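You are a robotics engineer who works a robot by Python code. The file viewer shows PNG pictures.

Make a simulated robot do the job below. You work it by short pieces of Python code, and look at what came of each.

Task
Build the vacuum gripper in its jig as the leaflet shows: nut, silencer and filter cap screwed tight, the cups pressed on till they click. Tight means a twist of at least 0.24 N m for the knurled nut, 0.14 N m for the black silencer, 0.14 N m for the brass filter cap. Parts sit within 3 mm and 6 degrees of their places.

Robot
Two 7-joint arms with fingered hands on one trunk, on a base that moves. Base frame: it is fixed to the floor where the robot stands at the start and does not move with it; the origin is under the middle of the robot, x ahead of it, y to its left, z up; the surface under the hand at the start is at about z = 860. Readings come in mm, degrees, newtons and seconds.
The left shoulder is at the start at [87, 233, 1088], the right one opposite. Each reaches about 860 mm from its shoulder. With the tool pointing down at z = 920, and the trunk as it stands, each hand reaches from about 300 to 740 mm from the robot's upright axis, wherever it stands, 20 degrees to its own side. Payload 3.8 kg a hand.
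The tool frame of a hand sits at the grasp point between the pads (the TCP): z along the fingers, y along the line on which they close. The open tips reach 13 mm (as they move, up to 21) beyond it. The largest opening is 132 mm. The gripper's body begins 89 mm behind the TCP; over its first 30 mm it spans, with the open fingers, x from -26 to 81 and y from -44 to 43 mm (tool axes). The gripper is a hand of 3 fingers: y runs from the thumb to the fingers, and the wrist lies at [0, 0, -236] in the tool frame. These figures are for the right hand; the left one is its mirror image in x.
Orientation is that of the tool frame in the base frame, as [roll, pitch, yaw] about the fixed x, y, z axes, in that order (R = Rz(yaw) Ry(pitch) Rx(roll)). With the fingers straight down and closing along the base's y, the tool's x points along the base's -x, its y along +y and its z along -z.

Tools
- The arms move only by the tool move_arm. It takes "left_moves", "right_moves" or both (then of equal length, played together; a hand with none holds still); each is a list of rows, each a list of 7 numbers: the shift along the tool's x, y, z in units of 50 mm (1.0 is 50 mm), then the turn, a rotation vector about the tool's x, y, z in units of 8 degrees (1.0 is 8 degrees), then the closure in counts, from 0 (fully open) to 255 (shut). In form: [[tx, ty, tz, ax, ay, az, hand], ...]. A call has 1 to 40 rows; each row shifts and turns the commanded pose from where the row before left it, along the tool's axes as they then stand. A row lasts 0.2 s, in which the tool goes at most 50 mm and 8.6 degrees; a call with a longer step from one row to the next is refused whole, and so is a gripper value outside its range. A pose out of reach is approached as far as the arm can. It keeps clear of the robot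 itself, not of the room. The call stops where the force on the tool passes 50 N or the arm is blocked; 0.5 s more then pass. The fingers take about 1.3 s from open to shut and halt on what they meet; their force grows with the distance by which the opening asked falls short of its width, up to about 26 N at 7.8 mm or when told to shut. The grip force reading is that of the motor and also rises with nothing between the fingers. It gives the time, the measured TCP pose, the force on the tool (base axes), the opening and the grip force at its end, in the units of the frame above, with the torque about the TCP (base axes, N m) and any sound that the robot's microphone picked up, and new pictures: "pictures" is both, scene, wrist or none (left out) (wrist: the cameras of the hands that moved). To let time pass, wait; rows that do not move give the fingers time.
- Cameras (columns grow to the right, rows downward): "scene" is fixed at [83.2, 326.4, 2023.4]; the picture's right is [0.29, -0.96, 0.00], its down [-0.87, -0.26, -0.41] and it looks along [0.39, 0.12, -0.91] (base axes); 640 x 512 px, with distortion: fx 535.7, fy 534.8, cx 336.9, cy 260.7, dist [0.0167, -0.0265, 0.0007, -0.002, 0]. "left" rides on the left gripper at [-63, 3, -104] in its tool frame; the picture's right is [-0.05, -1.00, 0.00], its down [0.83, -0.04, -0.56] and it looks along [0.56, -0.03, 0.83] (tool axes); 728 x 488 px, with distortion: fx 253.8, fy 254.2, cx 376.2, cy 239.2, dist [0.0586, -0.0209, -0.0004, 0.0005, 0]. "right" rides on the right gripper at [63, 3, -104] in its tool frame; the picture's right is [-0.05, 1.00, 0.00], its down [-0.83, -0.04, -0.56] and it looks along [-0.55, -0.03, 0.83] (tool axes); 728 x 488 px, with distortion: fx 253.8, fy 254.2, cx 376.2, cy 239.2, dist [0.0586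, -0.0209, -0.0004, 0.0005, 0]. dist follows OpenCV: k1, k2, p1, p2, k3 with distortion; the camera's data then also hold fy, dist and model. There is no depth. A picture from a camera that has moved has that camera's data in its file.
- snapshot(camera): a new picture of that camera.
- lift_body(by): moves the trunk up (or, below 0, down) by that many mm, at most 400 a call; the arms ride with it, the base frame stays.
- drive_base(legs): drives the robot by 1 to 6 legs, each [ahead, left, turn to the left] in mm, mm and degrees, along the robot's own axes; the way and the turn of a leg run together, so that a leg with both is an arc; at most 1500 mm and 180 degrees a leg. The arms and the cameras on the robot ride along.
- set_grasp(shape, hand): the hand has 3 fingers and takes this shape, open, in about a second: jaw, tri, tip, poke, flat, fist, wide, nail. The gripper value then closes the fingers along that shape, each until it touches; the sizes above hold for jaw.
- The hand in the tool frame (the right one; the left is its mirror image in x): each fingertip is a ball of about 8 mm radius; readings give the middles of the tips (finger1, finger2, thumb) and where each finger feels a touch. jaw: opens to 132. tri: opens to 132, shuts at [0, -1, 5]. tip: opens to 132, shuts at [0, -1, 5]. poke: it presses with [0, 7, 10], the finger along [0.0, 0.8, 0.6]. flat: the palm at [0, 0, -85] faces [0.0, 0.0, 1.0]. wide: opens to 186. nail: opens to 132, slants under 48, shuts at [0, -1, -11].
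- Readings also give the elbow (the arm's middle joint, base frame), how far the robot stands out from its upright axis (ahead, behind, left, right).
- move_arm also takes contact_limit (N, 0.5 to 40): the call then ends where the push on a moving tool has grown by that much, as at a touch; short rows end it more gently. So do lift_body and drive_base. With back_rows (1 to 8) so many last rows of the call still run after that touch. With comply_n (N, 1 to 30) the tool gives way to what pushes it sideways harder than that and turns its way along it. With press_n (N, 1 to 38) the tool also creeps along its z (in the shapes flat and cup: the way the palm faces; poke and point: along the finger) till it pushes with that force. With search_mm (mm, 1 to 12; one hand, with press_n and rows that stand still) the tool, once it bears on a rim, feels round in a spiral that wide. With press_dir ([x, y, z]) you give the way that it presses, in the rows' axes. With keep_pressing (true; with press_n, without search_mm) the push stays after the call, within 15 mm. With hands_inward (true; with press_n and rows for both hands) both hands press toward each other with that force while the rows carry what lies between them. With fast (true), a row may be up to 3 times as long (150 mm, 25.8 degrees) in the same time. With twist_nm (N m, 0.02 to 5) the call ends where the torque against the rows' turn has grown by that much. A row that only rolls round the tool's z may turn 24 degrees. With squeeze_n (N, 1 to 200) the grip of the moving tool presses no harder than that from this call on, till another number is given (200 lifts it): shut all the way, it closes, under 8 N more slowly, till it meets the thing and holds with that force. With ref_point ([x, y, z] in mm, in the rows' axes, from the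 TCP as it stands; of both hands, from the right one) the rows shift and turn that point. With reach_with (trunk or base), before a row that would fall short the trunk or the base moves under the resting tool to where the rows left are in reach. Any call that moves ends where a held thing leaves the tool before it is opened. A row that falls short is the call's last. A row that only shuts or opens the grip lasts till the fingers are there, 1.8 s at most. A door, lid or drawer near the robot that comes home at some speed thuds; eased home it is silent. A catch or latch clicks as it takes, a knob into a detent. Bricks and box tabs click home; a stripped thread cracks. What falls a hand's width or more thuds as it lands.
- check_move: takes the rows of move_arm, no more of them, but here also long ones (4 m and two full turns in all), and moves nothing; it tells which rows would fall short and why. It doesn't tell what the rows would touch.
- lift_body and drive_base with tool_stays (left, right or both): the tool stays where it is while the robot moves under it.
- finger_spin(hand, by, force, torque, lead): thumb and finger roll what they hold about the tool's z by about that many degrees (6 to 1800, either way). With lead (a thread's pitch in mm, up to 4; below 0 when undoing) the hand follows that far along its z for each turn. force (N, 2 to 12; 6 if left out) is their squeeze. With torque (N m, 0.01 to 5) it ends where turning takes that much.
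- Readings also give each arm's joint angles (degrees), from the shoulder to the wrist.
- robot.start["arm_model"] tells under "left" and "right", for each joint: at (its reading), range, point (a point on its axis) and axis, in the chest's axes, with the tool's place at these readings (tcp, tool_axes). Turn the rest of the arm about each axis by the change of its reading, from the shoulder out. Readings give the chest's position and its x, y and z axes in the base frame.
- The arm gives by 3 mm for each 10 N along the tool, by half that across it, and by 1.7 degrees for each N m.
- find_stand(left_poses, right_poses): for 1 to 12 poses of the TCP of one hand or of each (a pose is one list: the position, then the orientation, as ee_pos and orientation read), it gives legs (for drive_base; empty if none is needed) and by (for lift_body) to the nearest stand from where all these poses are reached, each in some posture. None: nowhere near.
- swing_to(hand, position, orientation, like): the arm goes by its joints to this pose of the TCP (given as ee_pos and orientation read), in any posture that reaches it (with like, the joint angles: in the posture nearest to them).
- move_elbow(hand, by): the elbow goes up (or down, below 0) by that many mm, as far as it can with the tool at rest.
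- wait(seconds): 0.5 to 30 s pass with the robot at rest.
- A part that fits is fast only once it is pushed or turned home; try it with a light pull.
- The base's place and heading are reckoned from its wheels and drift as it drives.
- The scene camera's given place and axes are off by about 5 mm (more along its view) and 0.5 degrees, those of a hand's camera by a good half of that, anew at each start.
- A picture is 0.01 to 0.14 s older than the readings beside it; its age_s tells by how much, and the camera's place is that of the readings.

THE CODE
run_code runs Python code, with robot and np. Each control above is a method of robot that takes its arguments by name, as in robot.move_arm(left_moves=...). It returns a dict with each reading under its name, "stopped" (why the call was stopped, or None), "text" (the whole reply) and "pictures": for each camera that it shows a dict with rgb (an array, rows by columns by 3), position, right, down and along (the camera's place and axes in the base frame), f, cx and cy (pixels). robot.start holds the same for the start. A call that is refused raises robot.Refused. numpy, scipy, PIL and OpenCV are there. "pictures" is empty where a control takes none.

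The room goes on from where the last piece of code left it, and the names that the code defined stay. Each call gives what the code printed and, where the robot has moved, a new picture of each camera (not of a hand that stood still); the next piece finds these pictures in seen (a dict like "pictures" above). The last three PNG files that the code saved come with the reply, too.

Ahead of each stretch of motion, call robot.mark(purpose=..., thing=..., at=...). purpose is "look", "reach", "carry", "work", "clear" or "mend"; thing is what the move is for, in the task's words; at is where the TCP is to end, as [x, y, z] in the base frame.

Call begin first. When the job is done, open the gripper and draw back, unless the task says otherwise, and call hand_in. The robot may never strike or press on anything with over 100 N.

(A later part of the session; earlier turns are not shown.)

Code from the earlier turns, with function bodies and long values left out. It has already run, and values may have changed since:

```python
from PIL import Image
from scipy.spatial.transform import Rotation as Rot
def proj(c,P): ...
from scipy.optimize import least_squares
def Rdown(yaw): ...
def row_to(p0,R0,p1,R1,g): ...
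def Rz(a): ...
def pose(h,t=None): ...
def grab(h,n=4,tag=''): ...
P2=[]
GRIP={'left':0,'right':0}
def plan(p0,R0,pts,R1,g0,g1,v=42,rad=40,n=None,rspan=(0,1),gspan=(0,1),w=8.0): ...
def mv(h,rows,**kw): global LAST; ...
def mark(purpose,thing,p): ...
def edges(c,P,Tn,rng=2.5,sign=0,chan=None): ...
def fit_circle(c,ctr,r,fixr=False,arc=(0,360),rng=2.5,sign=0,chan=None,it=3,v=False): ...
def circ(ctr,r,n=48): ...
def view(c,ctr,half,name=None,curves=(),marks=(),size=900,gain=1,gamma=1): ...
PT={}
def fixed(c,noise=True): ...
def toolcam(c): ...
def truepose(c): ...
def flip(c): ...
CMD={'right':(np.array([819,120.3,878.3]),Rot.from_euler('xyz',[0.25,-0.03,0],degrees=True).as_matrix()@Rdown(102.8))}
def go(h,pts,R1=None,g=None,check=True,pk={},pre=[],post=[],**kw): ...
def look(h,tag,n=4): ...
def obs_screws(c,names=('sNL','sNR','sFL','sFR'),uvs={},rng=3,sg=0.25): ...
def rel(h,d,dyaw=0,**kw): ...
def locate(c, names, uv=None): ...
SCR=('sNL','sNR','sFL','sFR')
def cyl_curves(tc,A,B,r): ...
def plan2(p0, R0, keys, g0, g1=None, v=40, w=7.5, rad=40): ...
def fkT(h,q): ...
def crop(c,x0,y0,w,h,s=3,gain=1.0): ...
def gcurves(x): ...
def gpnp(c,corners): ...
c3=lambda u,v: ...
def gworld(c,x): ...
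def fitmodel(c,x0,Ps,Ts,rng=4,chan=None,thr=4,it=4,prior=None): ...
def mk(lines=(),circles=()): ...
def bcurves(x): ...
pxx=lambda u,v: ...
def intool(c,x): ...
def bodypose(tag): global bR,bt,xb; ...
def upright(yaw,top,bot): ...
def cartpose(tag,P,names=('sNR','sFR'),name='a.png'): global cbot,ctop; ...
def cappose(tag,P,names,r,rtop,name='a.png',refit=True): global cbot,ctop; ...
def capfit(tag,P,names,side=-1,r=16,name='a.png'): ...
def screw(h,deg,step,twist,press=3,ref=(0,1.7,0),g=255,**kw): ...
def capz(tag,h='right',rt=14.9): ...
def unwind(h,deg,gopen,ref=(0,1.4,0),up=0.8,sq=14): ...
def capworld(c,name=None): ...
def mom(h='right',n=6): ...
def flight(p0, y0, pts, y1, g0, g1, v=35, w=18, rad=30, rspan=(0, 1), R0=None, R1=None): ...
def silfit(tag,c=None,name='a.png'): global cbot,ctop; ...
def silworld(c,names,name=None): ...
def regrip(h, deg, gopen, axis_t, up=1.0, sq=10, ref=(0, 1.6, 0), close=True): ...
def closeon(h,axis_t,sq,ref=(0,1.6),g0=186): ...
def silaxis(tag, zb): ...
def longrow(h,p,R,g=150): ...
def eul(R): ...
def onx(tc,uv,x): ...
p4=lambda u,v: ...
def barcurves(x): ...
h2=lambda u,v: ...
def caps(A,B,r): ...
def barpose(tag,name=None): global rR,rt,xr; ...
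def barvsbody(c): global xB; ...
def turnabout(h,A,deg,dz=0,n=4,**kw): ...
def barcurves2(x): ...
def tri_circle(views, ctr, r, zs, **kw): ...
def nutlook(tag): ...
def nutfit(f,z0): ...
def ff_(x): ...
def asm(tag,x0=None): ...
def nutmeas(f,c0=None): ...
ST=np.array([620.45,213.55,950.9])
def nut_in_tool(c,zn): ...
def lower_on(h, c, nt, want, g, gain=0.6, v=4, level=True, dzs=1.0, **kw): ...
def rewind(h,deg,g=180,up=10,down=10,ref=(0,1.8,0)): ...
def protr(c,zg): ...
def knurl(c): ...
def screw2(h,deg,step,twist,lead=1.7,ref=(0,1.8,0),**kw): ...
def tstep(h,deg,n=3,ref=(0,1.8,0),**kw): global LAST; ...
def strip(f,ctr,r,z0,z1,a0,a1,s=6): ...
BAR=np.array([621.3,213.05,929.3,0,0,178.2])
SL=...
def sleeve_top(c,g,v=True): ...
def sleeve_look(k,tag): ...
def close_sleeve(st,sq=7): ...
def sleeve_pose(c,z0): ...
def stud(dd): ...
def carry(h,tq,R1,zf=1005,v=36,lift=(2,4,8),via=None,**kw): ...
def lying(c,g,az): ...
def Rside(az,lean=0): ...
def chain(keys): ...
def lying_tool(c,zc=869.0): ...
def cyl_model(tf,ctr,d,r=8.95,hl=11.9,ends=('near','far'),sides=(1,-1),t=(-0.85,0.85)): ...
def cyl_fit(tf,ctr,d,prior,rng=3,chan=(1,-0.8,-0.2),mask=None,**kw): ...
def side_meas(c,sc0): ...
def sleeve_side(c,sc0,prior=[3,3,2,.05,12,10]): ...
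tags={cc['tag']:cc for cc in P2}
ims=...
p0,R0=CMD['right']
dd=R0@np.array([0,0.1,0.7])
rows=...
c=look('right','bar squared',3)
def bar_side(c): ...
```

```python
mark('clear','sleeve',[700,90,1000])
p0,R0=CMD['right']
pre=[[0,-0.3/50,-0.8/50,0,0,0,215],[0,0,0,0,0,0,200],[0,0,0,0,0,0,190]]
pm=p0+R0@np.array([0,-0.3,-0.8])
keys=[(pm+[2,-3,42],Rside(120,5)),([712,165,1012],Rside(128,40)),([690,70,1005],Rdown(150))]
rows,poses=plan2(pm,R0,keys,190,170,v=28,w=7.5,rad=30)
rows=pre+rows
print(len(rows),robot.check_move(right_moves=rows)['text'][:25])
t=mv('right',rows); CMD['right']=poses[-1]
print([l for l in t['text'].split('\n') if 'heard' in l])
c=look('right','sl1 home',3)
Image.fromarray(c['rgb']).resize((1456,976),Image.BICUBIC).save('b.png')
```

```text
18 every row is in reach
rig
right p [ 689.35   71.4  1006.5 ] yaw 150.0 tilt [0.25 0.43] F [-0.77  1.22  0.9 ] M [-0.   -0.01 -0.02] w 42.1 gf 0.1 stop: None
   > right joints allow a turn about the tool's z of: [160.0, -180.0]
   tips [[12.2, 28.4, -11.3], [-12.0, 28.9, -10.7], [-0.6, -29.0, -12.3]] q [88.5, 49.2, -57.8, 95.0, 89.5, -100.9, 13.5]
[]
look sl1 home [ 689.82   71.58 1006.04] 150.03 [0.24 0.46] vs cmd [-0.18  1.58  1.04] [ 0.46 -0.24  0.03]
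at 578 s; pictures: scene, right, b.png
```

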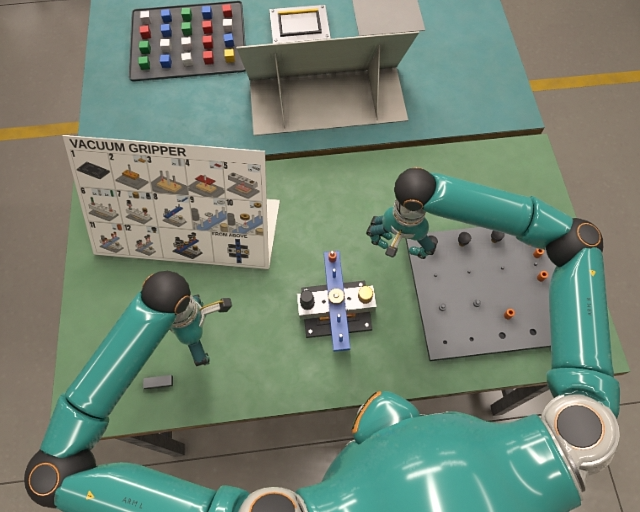

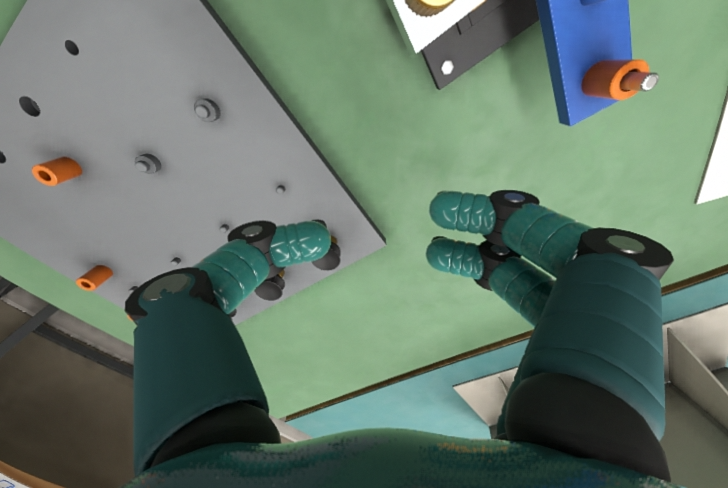

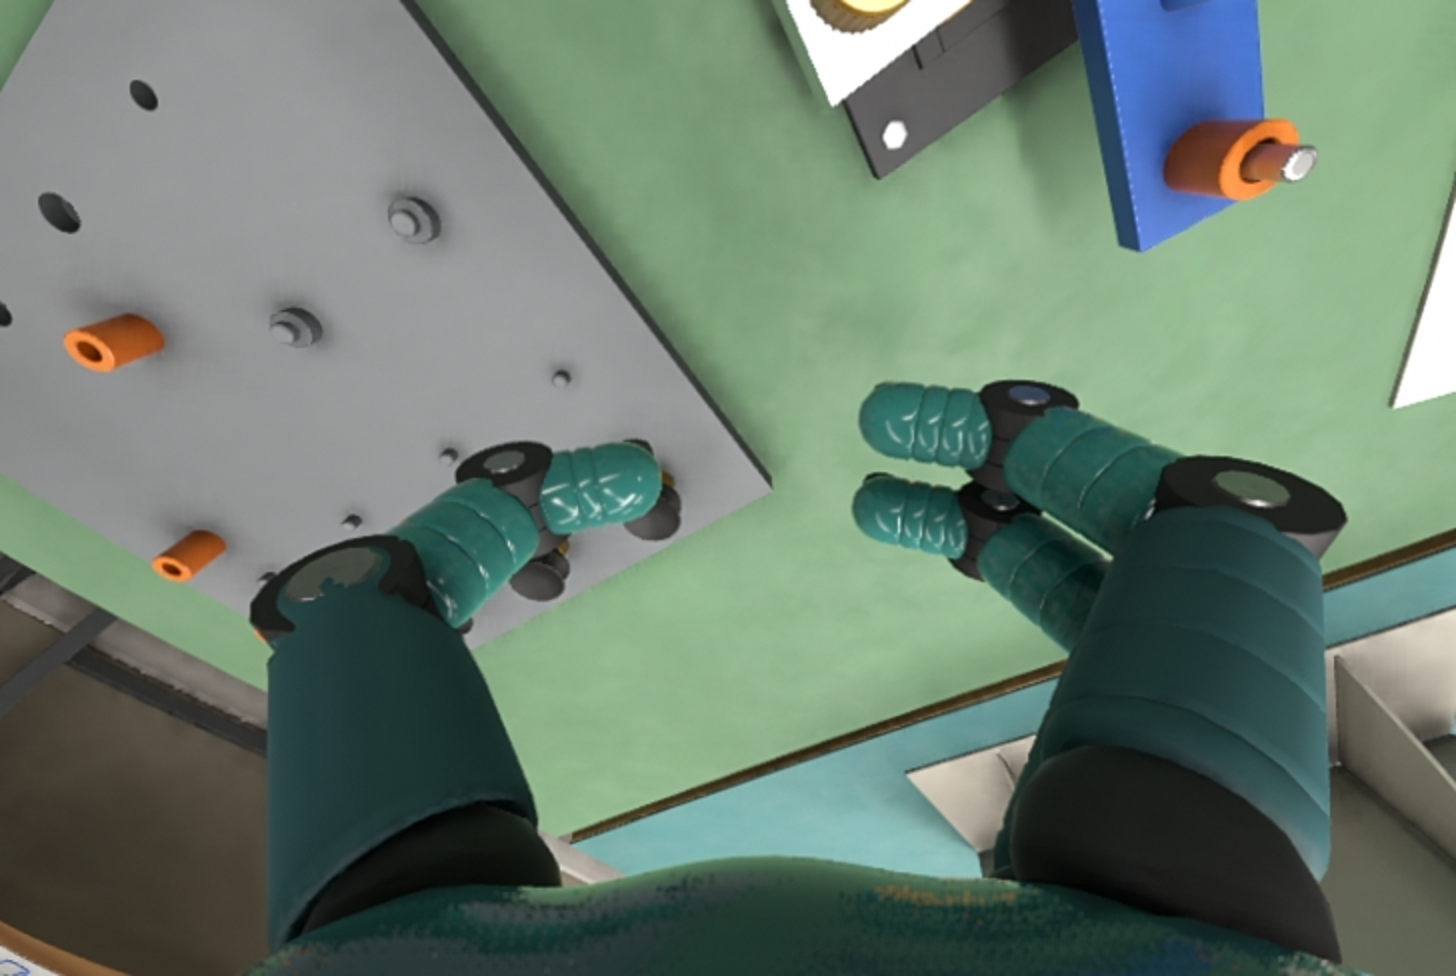

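```python
SG_=np.array([0.0,3.1,-7.6])
R1=Rdown(180); tp=SL[2]-R1@SG_; mark('reach','sleeve',tp)
t=robot.set_grasp(shape='tip',hand='right'); LAST=t; GRIP['right']=0; CMD['right']=pose('right')
t=go('right',[tp+[0,0,70],tp+[0,0,22]],R1,g=198,pk=dict(v=42,rad=55,rspan=(0,0.8),gspan=(0,0.75)))
c,st=sleeve_look(2,'over sl2')
```

```text
right p [ 555.82 -173.27  911.6 ] yaw 179.8 tilt [ 0.1 -0.3] F [0.48 0.33 0.  ] M [ 0.02 -0.01  0.01] w 30.8 gf 0.0 stop: None
   > right joints allow a turn about the tool's z of: [200.0, -140.0]
   tips [[11.4, 21.6, 4.7], [-11.5, 22.6, 5.3], [0.0, -24.6, 4.1]] q [51.2, 98.7, -50.0, 133.5, 89.7, -75.0, -28.9]
look over sl2 [ 555.93 -172.57  911.39] 179.80 [ 0.05 -0.27] vs cmd [ 1.23  0.33 -0.71] [-0.27 -0.05 -0.2 ]
rim [ 0.02  4.42 13.67] 8.91 0.06 hole [-0.14  4.43 13.67] 4.94 0.19
a.png origin (341, 164) scale 9
at 581 s; pictures: scene, right, a.png
```

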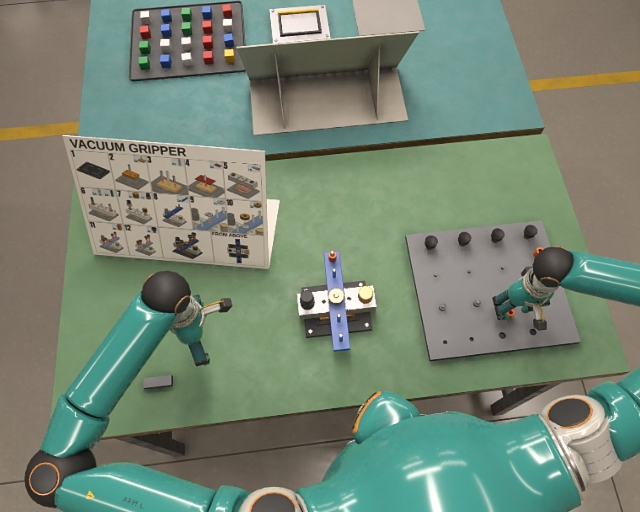

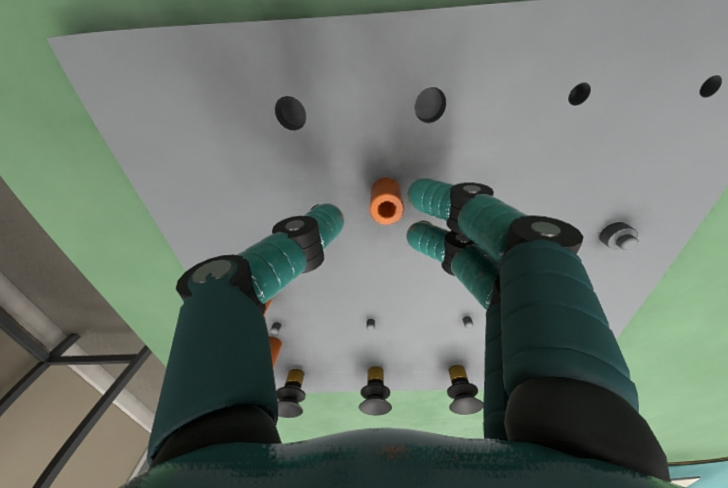

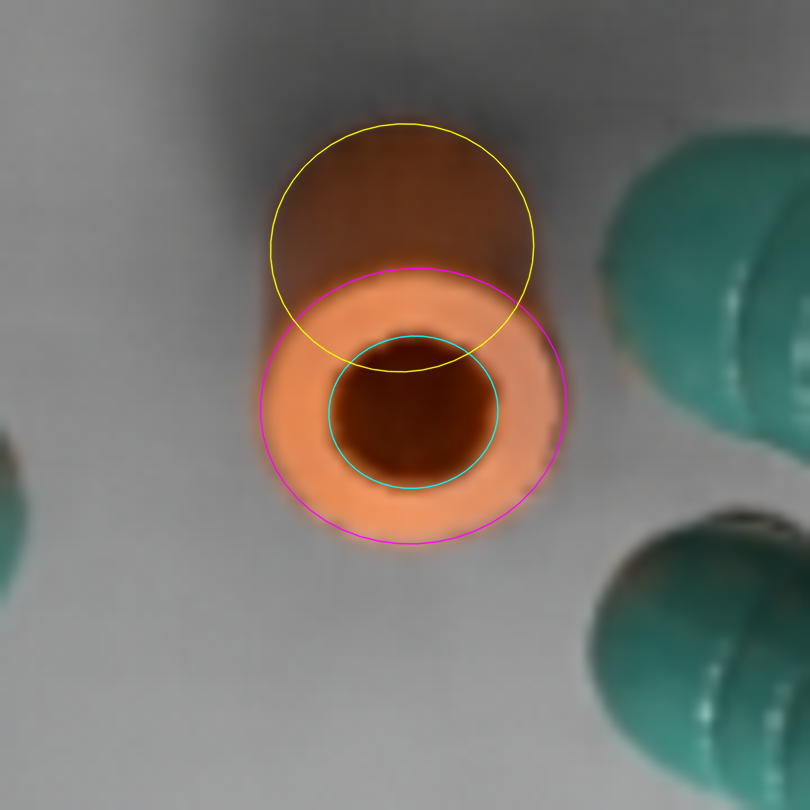

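```python
t=lower_on('right',c,st,SG_,206,gain=0.55,v=7,contact_limit=4)
c,st=sleeve_look(2,'at sl2')
```

```text
right p [ 555.96 -173.44  889.7 ] yaw 179.9 tilt [0.  0.2] F [ 0.23 -0.21 -0.2 ] M [ 0.01 -0.02  0.02] w 26.4 gf 0.0 stop: None
   > right joints allow a turn about the tool's z of: [200.0, -140.0]
   tips [[12.0, 20.9, 5.2], [-12.3, 21.3, 4.9], [-0.7, -22.0, 4.0]] q [49.1, 96.8, -51.4, 132.8, 86.3, -73.1, -28.3]
asked [  0.08   0.69 -21.29]
look at sl2 [ 556.11 -171.97  890.31] 179.83 [0.03 0.17] vs cmd [ 0.09 -0.09  0.21] [ 0.17 -0.03  0.04]
rim [ 0.57  3.05 -7.39] 8.97 0.05 hole [ 0.1   2.93 -7.39] 4.98 0.09
a.png origin (340, 185) scale 9
at 582 s; pictures: scene, right, a.png
```

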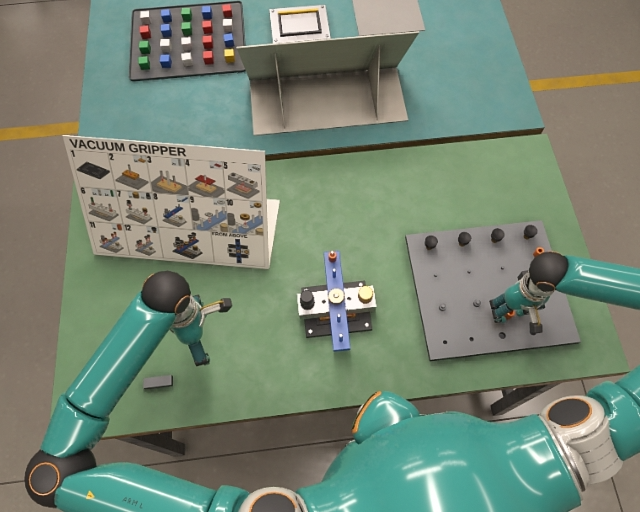

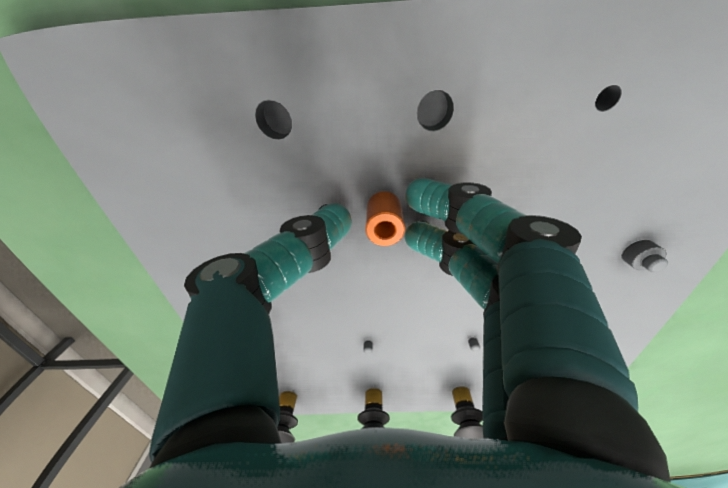

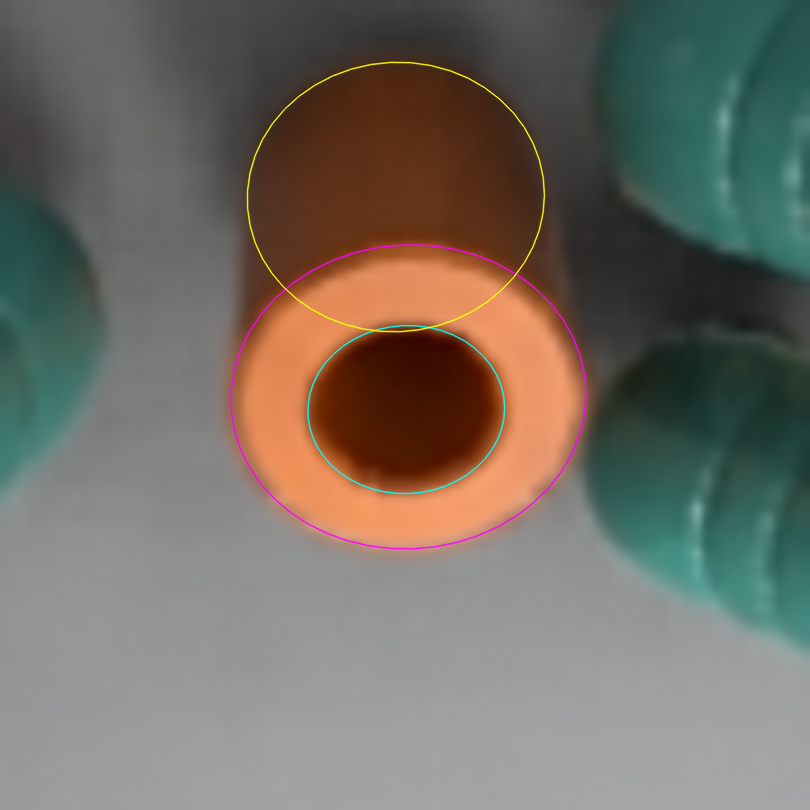

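```python
def sleeve_pose(c,z0,name=None):
    tf=flip(toolcam(c)); rho=lambda r:np.sign(r)*0.4*np.sqrt(np.log1p((r/0.4)**2))
    o=fit_circle(tf,[0.0,-3.1,-z0],4.95,rng=3,it=4); top=o[0]
    x=np.zeros(2)
    def mod(x):
        bot=top+np.array([x[0],x[1],-23.6]); d=top-bot
        P,Tn=cyl_model(tf,(top+bot)/2,d,r=8.9,hl=11.8,ends=('far',),t=(-0.9,-0.3)); return P,Tn,bot
    for k in range(4):
        P,Tn,bot=mod(x); e,s_,n=edges(tf,P,Tn,2.5 if k==0 else 1.2,chan=(1,-0.8,-0.2)); ok=s_>0.35*np.percentile(s_,70)
        tipc=np.array([[12,-13.5,-4.5],[0,12.8,-3.5]]); uv=proj(tf,P)
        for q,r_ in zip(tipc,(8.8,9.6)): ok&=np.linalg.norm(uv-proj(tf,q),axis=1)>r_*254/np.linalg.norm(q-tf['position'])*1.03
        s=least_squares(lambda y:np.r_[rho(((proj(tf,mod(y)[0])-e)*n).sum(1)[ok]),y/3*.3],x); x=s.x
    P,Tn,bot=mod(x); F_=np.array([1,-1,-1.])
    print(c['tag'],'top',np.round(top*F_,2),'r %.2f'%o[1],'bot',np.round(bot*F_,2),'res %.2f'%np.median(np.abs(s.fun[:-2])),ok.sum())
    I=view(tf,(top+bot)/2,40,name,curves=[cyl_curves(tf,bot,top,8.9),circ(top,o[1])],marks=list(P[ok]),size=640)
    return top*F_,bot*F_,I
_=sleeve_pose(c,st[2])
t=close_sleeve(st,4)
ca=look('right','sl2 gripped',2); z0=truepose(ca)[0][2]-897.7; top,bot,I1=sleeve_pose(ca,z0)
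mark('carry','sleeve',stud(53)-[0,3,17])
t=rel('right',[0,0,30],pk=dict(v=10))
cb=look('right','sl2 lifted',2); top,bot,I2=sleeve_pose(cb,z0)
Image.fromarray(np.hstack([I1,I2])).save('a.png')
```

```text
at sl2 top [ 0.09  2.93 -7.39] r 4.99 bot [ 0.29  3.08 16.21] res 0.07 11
right p [ 555.92 -173.53  889.8 ] yaw 179.9 tilt [0.  0.2] F [0.26 0.1  0.1 ] M [-0.01 -0.01 -0.01] w 13.6 gf 3.5 stop: None
   > right_touch: [[6.6, 10.0, 4.9], [-7.0, 9.3, 4.5], [1.7, -6.3, 3.0]]
   > right joints allow a turn about the tool's z of: [200.0, -140.0]
   tips [[11.4, 14.0, 5.4], [-12.5, 13.5, 5.3], [0.0, -13.0, 3.1]] q [49.1, 96.8, -51.4, 132.8, 86.3, -73.1, -28.3]
look sl2 gripped [ 556.06 -172.07  890.45] 179.83 [0.02 0.16] vs cmd [ 0.04 -0.19  0.36] [ 0.16 -0.02  0.04]
sl2 gripped top [-0.78  3.55 -7.25] r 4.97 bot [-0.34  2.89 16.35] res 0.11 9
right p [ 555.56 -173.59  920.4 ] yaw 179.9 tilt [0.  0.2] F [-0.68  0.2  -0.6 ] M [-0.03 -0.01  0.01] w 12.4 gf 3.2 stop: None
   > right_touch: [[6.3, 9.7, 5.3], [-6.3, 9.7, 5.0], [0.6, -6.0, 4.2]]
   > right joints allow a turn about the tool's z of: [200.0, -140.0]
   tips [[11.4, 14.0, 5.4], [-12.5, 13.5, 5.3], [-0.9, -12.9, 3.8]] q [51.4, 99.9, -48.7, 133.7, 91.7, -75.2, -29.6]
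look sl2 lifted [ 555.31 -173.34  920.39] 179.89 [0.06 0.16] vs cmd [-0.71 -1.46  0.3 ] [ 0.16 -0.06  0.09]
sl2 lifted top [-0.81  3.46 -7.25] r 4.82 bot [ 0.12  3.22 16.35] res 0.02 9
at 586 s; pictures: scene, right, a.png
```

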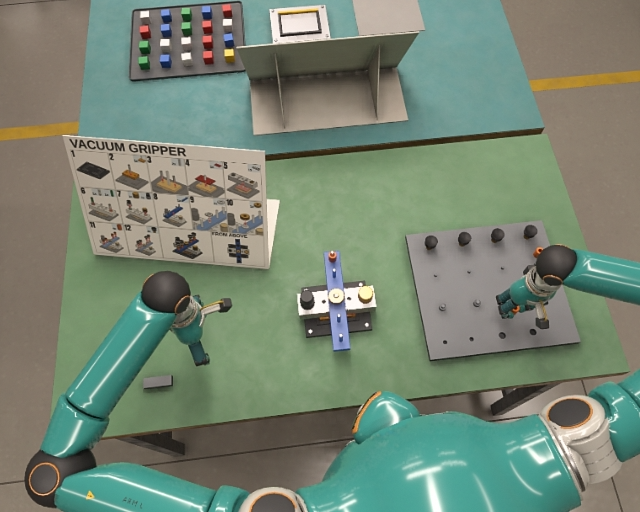

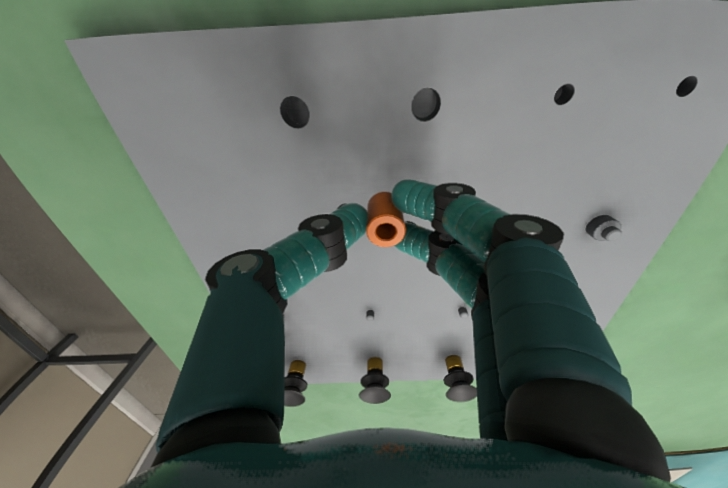

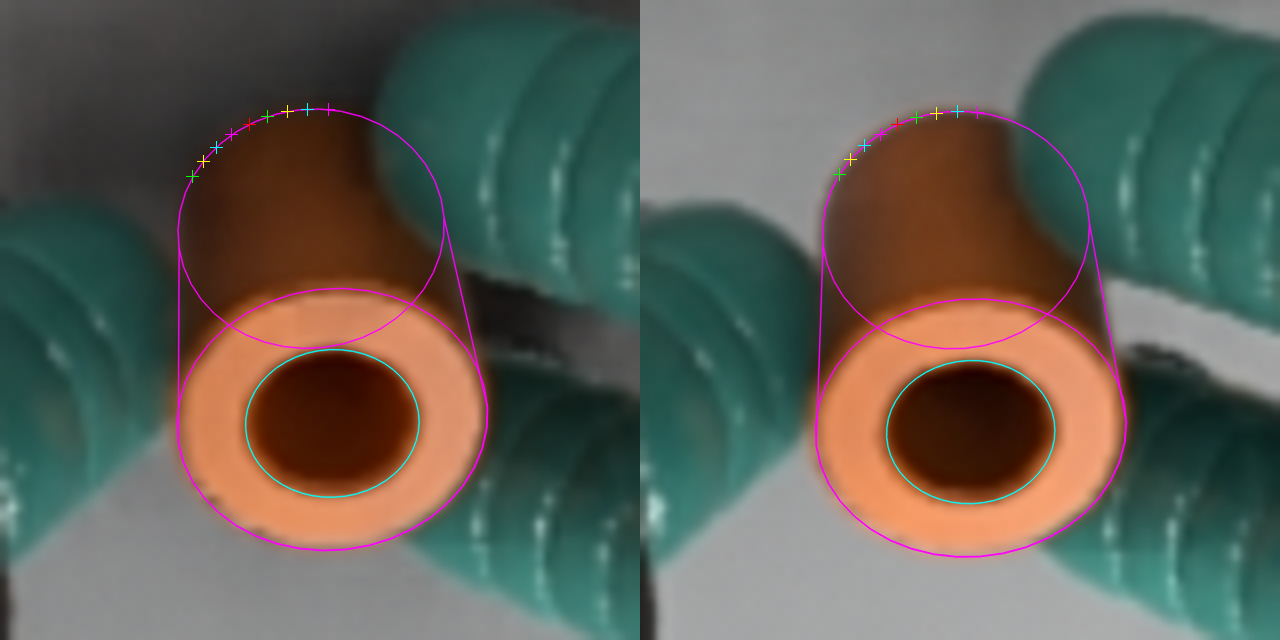

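```python
BAR=np.array([621.4,213.2,929.3,0,0,179.0])
def stud(dd): return BAR[:3]+Rz(BAR[5]-180)@np.array([dd,0,34.7])
S=stud(53); R1=Rdown(180); tq=S-R1@np.array([0,3.2,0]); tq[2]=998
p0,R0=CMD['right']
t=go('right',[p0+[8,25,45],(655,110,1000),tq],R1,pk=dict(v=26,rad=50))
c=look('right','sl2 over stud',3); top,bot,I2=sleeve_pose(c,z0,'a.png')
f=fixed(c); view(f,[380,190],(170,140),'c.png',curves=barcurves2(BAR),marks=[PT[n] for n in SCR],size=1360,gain=1.1)
```

```text
right p [672.09 207.42 996.8 ] yaw 179.9 tilt [-0.1  0.1] F [-0.14  0.17 -0.4 ] M [ 0.03 -0.03 -0.01] w 11.3 gf 3.2 stop: None
   > right_touch: [[5.6, 9.6, 5.1], [-6.9, 8.5, 5.5], [2.0, -5.8, 4.1]]
   > right joints allow a turn about the tool's z of: [180.0, -160.0]
   tips [[11.4, 14.0, 5.4], [-11.7, 13.0, 5.5], [-0.9, -12.9, 3.8]] q [96.0, 27.7, -60.9, 78.8, 85.8, -100.8, -10.4]
look sl2 over stud [672.23 208.02 997.58] 179.86 [-0.05  0.11] vs cmd [-2.16 -1.05 -0.42] [ 0.11  0.05 -0.14]
sl2 over stud top [-0.31  3.06 -7.25] r 4.95 bot [-0.09  3.11 16.35] res 0.03 9
a.png origin (344, 178) scale 8
c.png origin (210, 50) scale 4
at 590 s; pictures: scene, right, a.png, c.png
```

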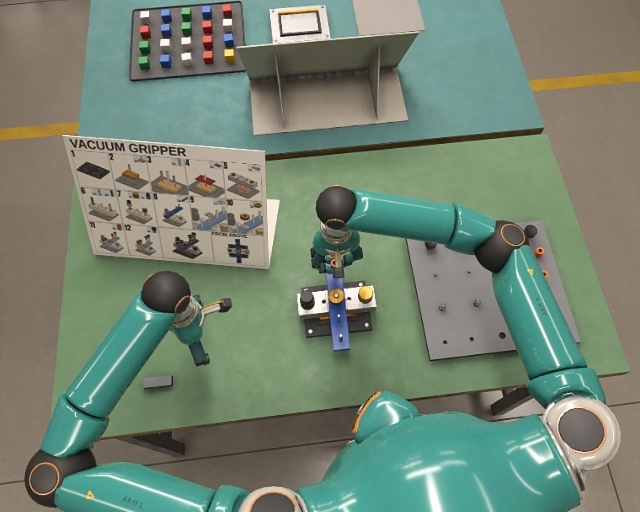

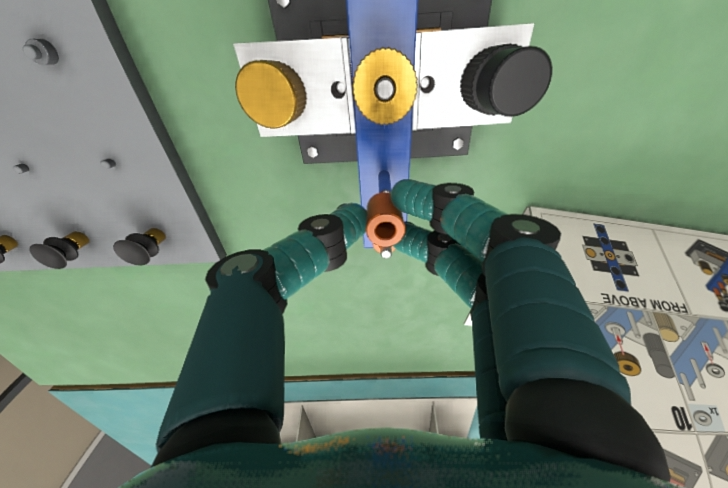

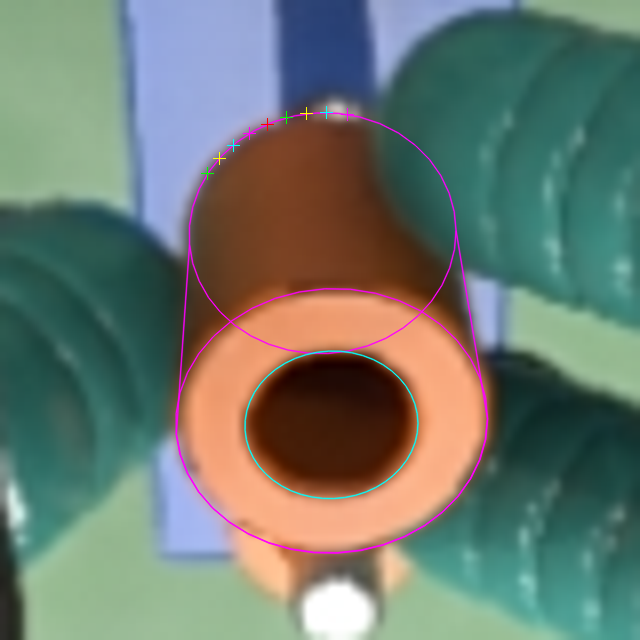

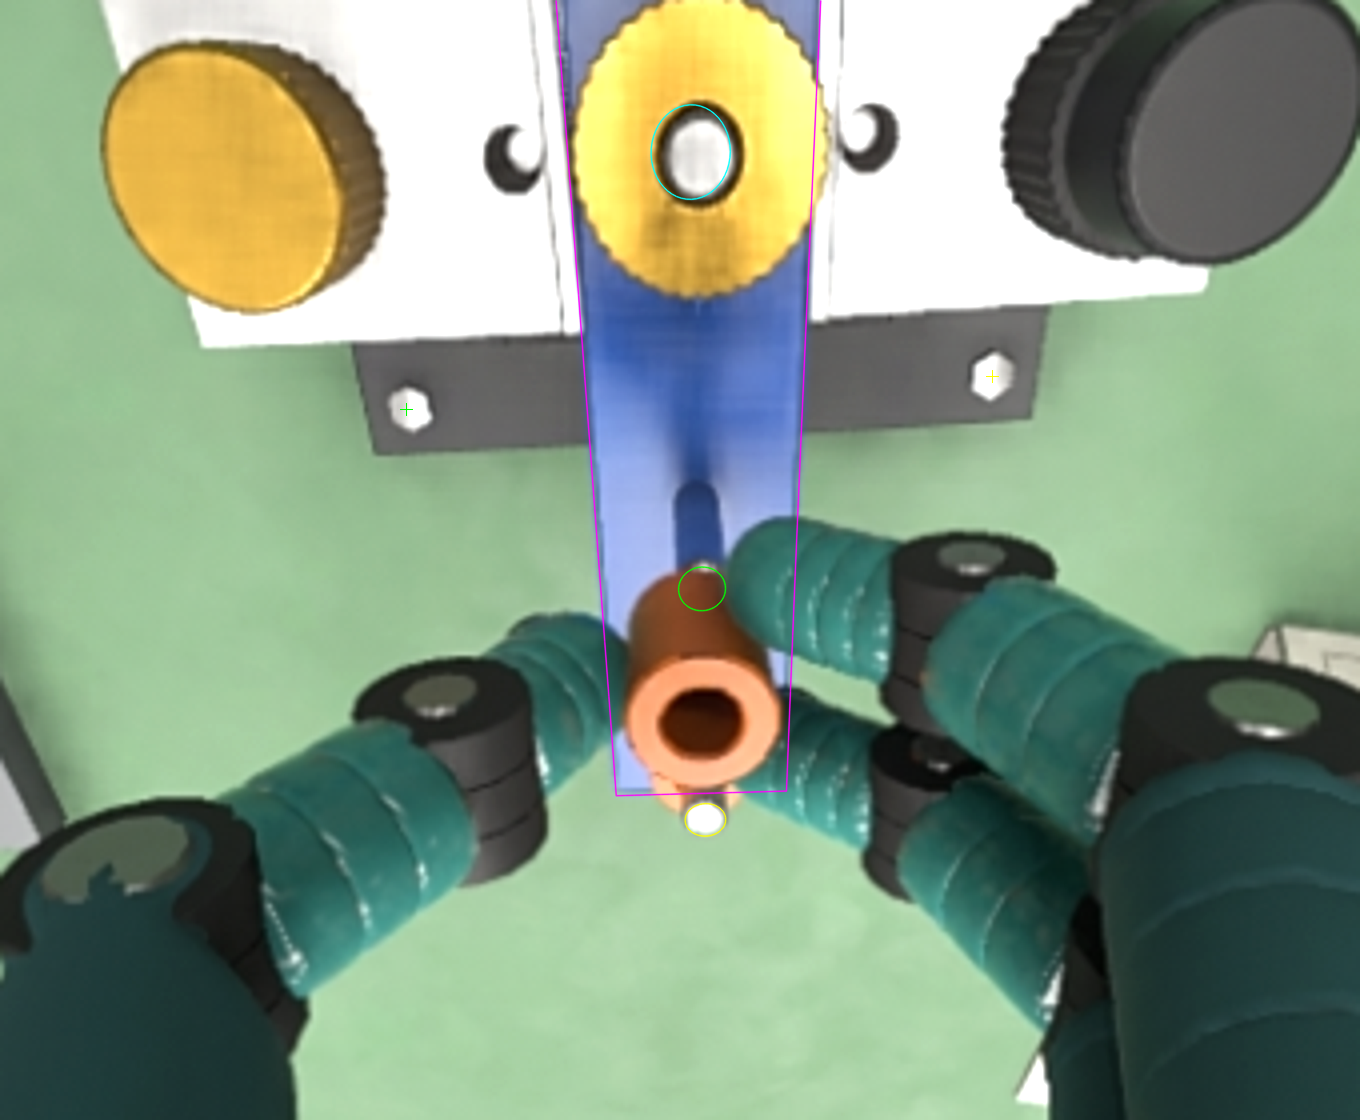

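```python
def bar_top(c,names,tops=(),show_=True):
    obs_screws(c,names,rng=3); locate(c,SCR); f=fixed(c)
    # bar's long edges and ends, only where one side is blue
    Ps,Ts=mk(lines=[((30,18,-.5),(113,18,-.5),24),((30,-18,-.5),(113,-18,-.5),24),((-30,18,-.5),(-113,18,-.5),24),((-30,-18,-.5),(-113,-18,-.5),24),((115,-17,-.5),(115,17,-.5),12),((-115,-17,-.5),(-115,17,-.5),12)])
    Rb=Rz(BAR[5]-180); inn=Ps*[0.975,0.86,1]; uv=proj(f,inn@Rb.T+BAR[:3]); uo=proj(f,(Ps*[1.025,1.16,1])@Rb.T+BAR[:3])
    def col(uv):
        ok=(uv[:,0]>2)&(uv[:,0]<725)&(uv[:,1]>2)&(uv[:,1]<485); q=np.clip(np.round(uv).astype(int),0,[727,487]); return ok,c['rgb'][q[:,1],q[:,0]].astype(float)
    ok,ci=col(uv); ok2,co=col(uo); ok&=ok2&(ci[:,2]-ci[:,1]>18)&~((co[:,1]-co[:,0]>25)&(co[:,2]-co[:,0]>20))
    Ps,Ts=Ps[ok],Ts[ok]; rho=lambda r:np.sign(r)*0.4*np.sqrt(np.log1p((r/0.4)**2))
    obs=[]
    for dd in tops:
        o=fit_circle(f,stud(dd),3.3,rng=2.0,it=4)
        if o is not None and o[2]<0.3: obs.append((dd,o[0])); print('   top',dd,np.round(o[0]-stud(dd),2),'r %.2f rms %.2f'%o[1:])
    x=np.zeros(3)
    def mod(x,P): return P@Rz(BAR[5]-180+x[2]).T+BAR[:3]+[x[0],x[1],0]
    for k in range(3):
        e,s_,n=edges(f,mod(x,Ps),Ts,3 if k==0 else 1.5,chan=(0,-1,1)); g=s_>0.25*np.percentile(s_,70)
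        def fun(y):
            r=[rho(((proj(f,mod(y,Ps))-e)*n).sum(1)[g]),y/np.array([.5,1,1])*.3]
            for dd,q in obs: r.append((mod(y,np.array([dd,0,34.7]))-q)[:2]*[2,3])
            return np.concatenate(r)
        s=least_squares(fun,x); x=s.x
    xb=BAR.copy(); xb[:2]+=x[:2]; xb[5]+=x[2]; print('   bar',np.round(xb,2),g.sum(),'res %.2f'%np.median(np.abs(s.fun[:g.sum()])))
    return f,xb
def studof(xb,dd): return xb[:3]+Rz(xb[5]-180)@np.array([dd,0,34.7])
f,xb=bar_top(c,('sFL','sFR'),tops=(96,)); p,R=truepose(c)
print('main',fit_circle(f,ST,4.1,rng=2))
S=studof(xb,53); print('stud',S,'bottom',p+R@bot,'err',S-(p+R@bot))
view(f,S,(45,50),'a.png',curves=[cyl_curves(f,S-[0,0,34.7],S,4),circ(studof(xb,96),3.3)],size=1000,gain=1.3)
```

```text
sl2 over stud sFL [-0.03 -0.09  0.  ] r 4.77 rms 0.14
sl2 over stud sFR [0.02 0.71 0.  ] r 4.83 rms 0.12
n [-0.2  -0.23  0.75 -0.01  0.   -0.01] res [ 0.8   0.13 -0.97  0.05]
   top 96 [-0.57 -0.4   0.  ] r 3.17 rms 0.10
   bar [620.92 213.13 929.3    0.     0.   178.78] 31 res 0.09
main (array([620.64, 213.85, 950.9 ]), np.float64(4.05835526400208), np.float64(0.06931929503578596))
stud [673.91 212.01 964.  ] bottom [672.12 210.89 981.99] err [  1.79   1.12 -17.99]
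a.png origin (340, 146) scale 10
at 590 s; pictures: a.png
```

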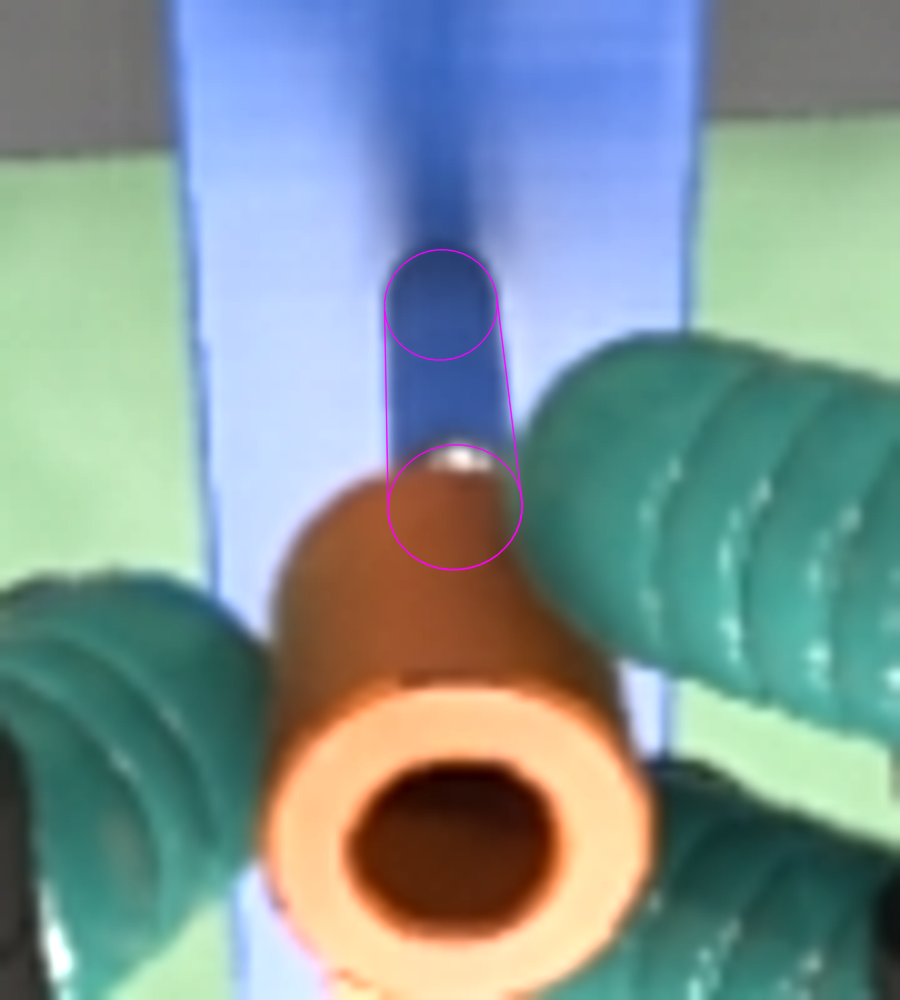

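```python
BAR[:]=xb; BIAS=np.array([0.2,0.15,0])
def sleeve_aim(tag,dd,names,tops):
    c=look('right',tag,3); top,bot,I=sleeve_pose(c,z0); bot=bot-BIAS
    f,xb=bar_top(c,names,tops); p,R=truepose(c); S=studof(xb,dd); err=S-(p+R@bot); print('   err',np.round(err,2),'lean',np.round(np.degrees((R@(top-bot))[:2]/23.6),1))
    view(f,S,(45,50),'a.png',curves=[cyl_curves(f,S-[0,0,34.7],S,4),cyl_curves(f,p+R@bot,p+R@top,8.9)],size=900,gain=1.2)
    return c,err,xb
err=S-(p+R@(bot-BIAS))
t=rel('right',np.r_[err[:2]*0.55,err[2]+3.0],pk=dict(v=6),contact_limit=2)
c,err,xb=sleeve_aim('sl2 at stud',53,('sFL','sFR'),(96,))
```

```text
right p [672.46 209.23 983.7 ] yaw 180.2 tilt [0.1 0.1] F [1.16 0.14 0.6 ] M [-0.   -0.03 -0.02] w 11.3 gf 3.2 stop: None
   > right_touch: [[5.9, 9.8, 5.7], [-7.6, 8.1, 4.9], [1.8, -6.2, 3.8]]
   > right joints allow a turn about the tool's z of: [180.0, -160.0]
   tips [[11.4, 14.0, 5.4], [-11.7, 13.0, 5.5], [-0.9, -12.9, 3.8]] q [94.7, 27.4, -61.6, 78.9, 84.6, -99.6, -10.8]
look sl2 at stud [672.68 209.2  983.36] 180.20 [0.08 0.11] vs cmd [-2.59 -0.58  0.34] [ 0.11 -0.08  0.2 ]
sl2 at stud top [-0.3   3.03 -7.25] r 4.96 bot [-0.14  3.05 16.35] res 0.06 9
sl2 at stud sFL [-0.46  0.12  0.  ] r 4.82 rms 0.12
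sl2 at stud sFR [0.44 0.24 0.  ] r 4.92 rms 0.11
n [-0.02 -0.18  0.1   0.02 -0.   -0.12] res [ 0.15  1.58 -0.23 -1.58]
   top 96 [0.16 0.31 0.  ] r 3.14 rms 0.16
   bar [621.23 212.94 929.3    0.     0.   179.05] 28 res 0.10
   err [ 1.21  0.2  -3.12] lean [-0.2  0.2]
a.png origin (339, 157) scale 9
at 591 s; pictures: scene, right, a.png
```

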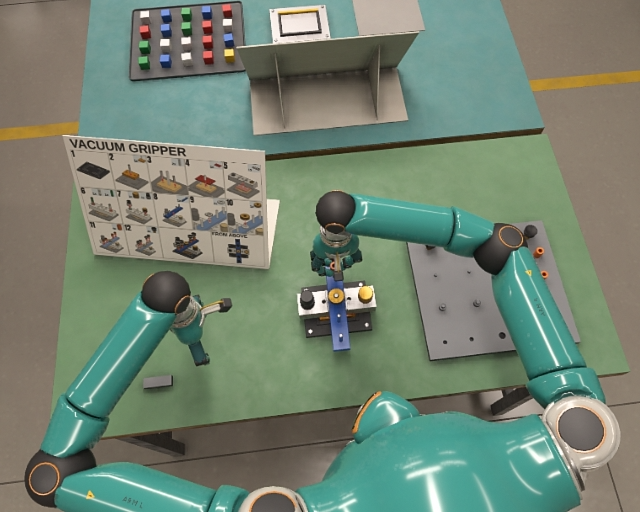

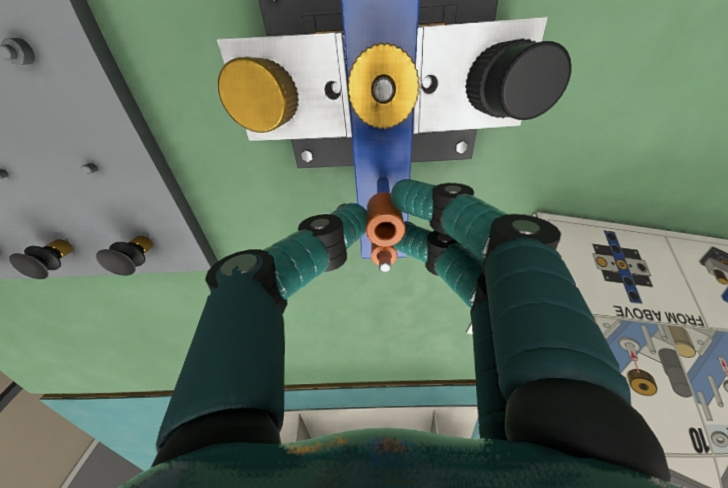

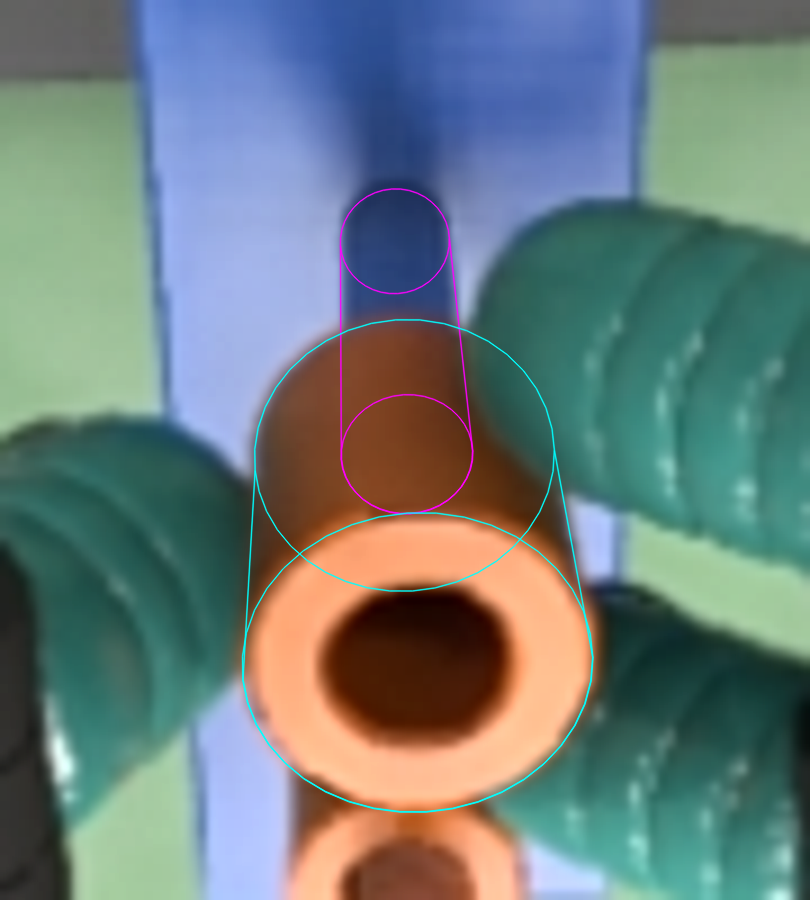

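```python
def slide_down(err,gain=0.55,depth=None,cl=2.0):
    p0,R0=CMD['right']; dd=np.r_[err[:2]*gain,0]
    dz=depth if depth is not None else -err[2]+33.0
    rows=[[float(v) for v in row_to(p0,R0,p0+dd+[0,0,-0.6],R0,255)]]+[[0,0,x/50,0,0,0,255] for x in (0.8,1.2,1.2,1.3,1.5,2,3)]
    rest=dz-11.6; n=int(np.ceil(rest/4.2)); rows+=[[0,0,rest/n/50,0,0,0,255]]*n
    t=mv('right',rows,contact_limit=cl); CMD['right']=pose('right') if t['stopped'] else (p0+dd+[0,0,-dz],R0); return t
t=slide_down(err-[0.2,0,0],0.6)
c=look('right','sl2 down',2); top,bot,I=sleeve_pose(c,z0,'a.png'); print('foot z',truepose(c)[0][2]-bot[2])
```

```text
right p [675.33 208.05 946.9 ] yaw 180.4 tilt [0.1 0.1] F [ 0.15 -0.4  -0.7 ] M [-0.02 -0.01  0.04] w 11.0 gf 3.0 stop: None
   > right_touch: [[6.0, 9.3, 4.5], [-7.4, 8.3, 5.5], [0.7, -5.6, 4.0]]
   > right joints allow a turn about the tool's z of: [190.0, -160.0]
   tips [[11.4, 14.0, 5.4], [-11.7, 13.0, 5.5], [-0.9, -12.9, 3.8]] q [92.1, 26.9, -64.3, 78.8, 82.8, -96.0, -11.5]
look sl2 down [675.02 208.78 947.04] 180.40 [0.06 0.13] vs cmd [-0.85 -1.11  0.14] [ 0.13 -0.06  0.4 ]
sl2 down top [-0.02  3.31 -7.25] r 5.18 bot [ 0.19  2.87 16.35] res 0.08 9
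a.png origin (344, 178) scale 8
foot z 930.6889020429305
at 594 s; pictures: scene, right, a.png
```

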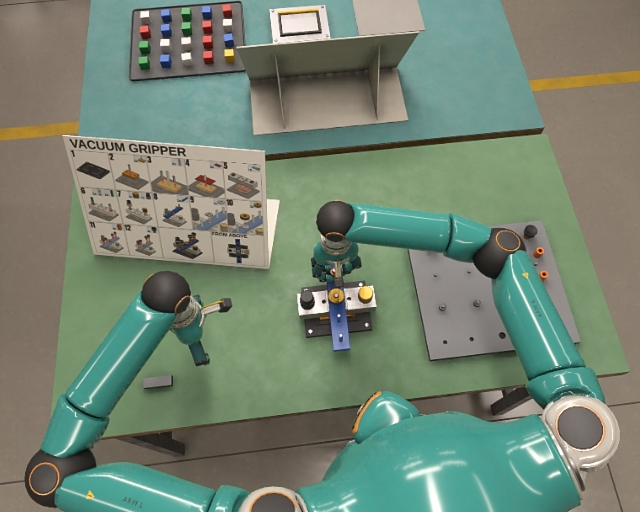

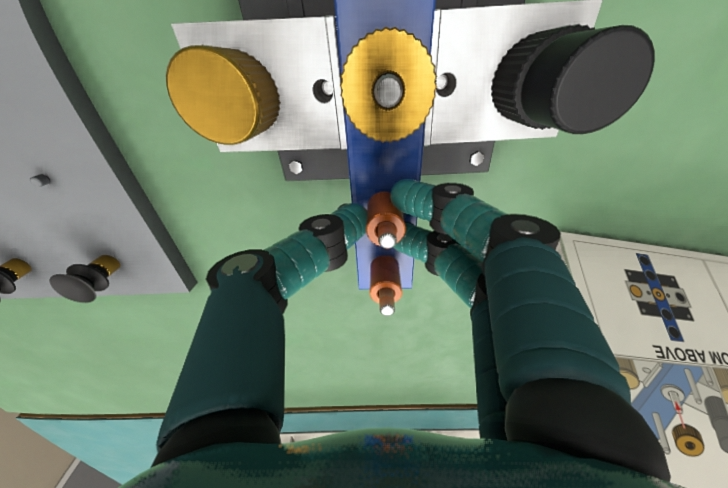

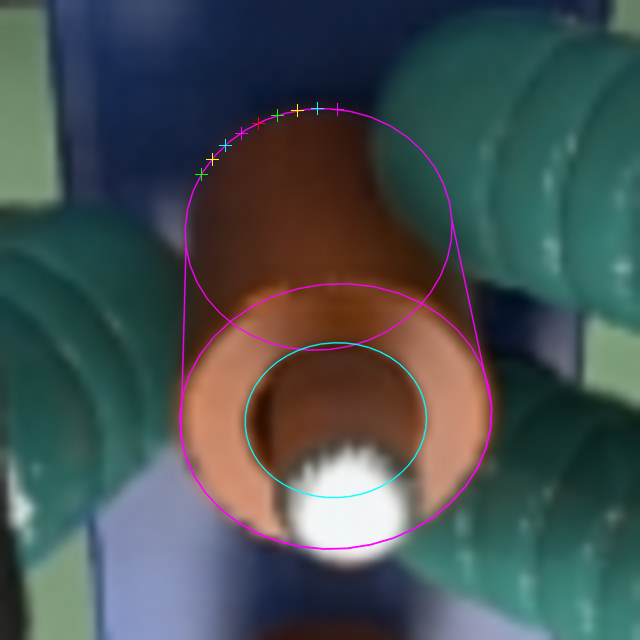

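```python
def release_fly(h,gopen,up,pts,R1,g1,v=42,thing=None,at=None,back=None):
    p0,R0=CMD[h]
    pre=[[0,0,0,0,0,0,gopen+12],[0,0,0,0,0,0,gopen]]+[[0,0,-x/50,0,0,0,gopen] for x in (4,10)]
    pm=p0+R0@np.array([0,0,-14.])
    rows=pre+plan(pm,R0,[np.array([pm[0],pm[1],up])]+list(pts),R1,gopen,g1,v=v,rad=32,rspan=(0.2,0.85),gspan=(0.2,0.8))
    ck=robot.check_move(**{h+'_moves':rows})['text']
    if not ck.startswith('every row'): print(ck); return
    t=mv(h,rows); CMD[h]=pose(h) if t['stopped'] else (np.array(pts[-1],float),R1); print([l for l in t['text'].split('\n') if 'heard' in l]); return t
R1=Rdown(180); tp=SL[3]-R1@SG_; mark('reach','sleeve',tp)
t=release_fly('right',204,1002,[(660,60,1002),tp+[0,0,70],tp+[0,0,22]],R1,198)
c,st=sleeve_look(3,'over sl3')
```

```text
right p [ 635.71 -271.89  915.1 ] yaw 180.4 tilt [0.1 0.2] F [0.2  0.46 0.  ] M [-0.01 -0.04 -0.02] w 28.9 gf 0.0 stop: None
   > right joints allow a turn about the tool's z of: [220.0, -110.0]
   tips [[11.9, 23.2, 4.7], [-11.9, 22.7, 4.3], [0.2, -23.3, 3.3]] q [52.0, 100.4, -53.3, 109.5, 96.9, -73.3, -55.9]
[]
look over sl3 [ 636.57 -270.75  914.83] 180.40 [0.05 0.15] vs cmd [0.57 1.85 2.73] [ 0.15 -0.05  0.4 ]
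rim [ 0.11  2.21 17.13] 8.92 0.05 hole [ 0.04  2.36 17.13] 4.83 0.23
a.png origin (337, 161) scale 9
at 600 s; pictures: scene, right, a.png
```

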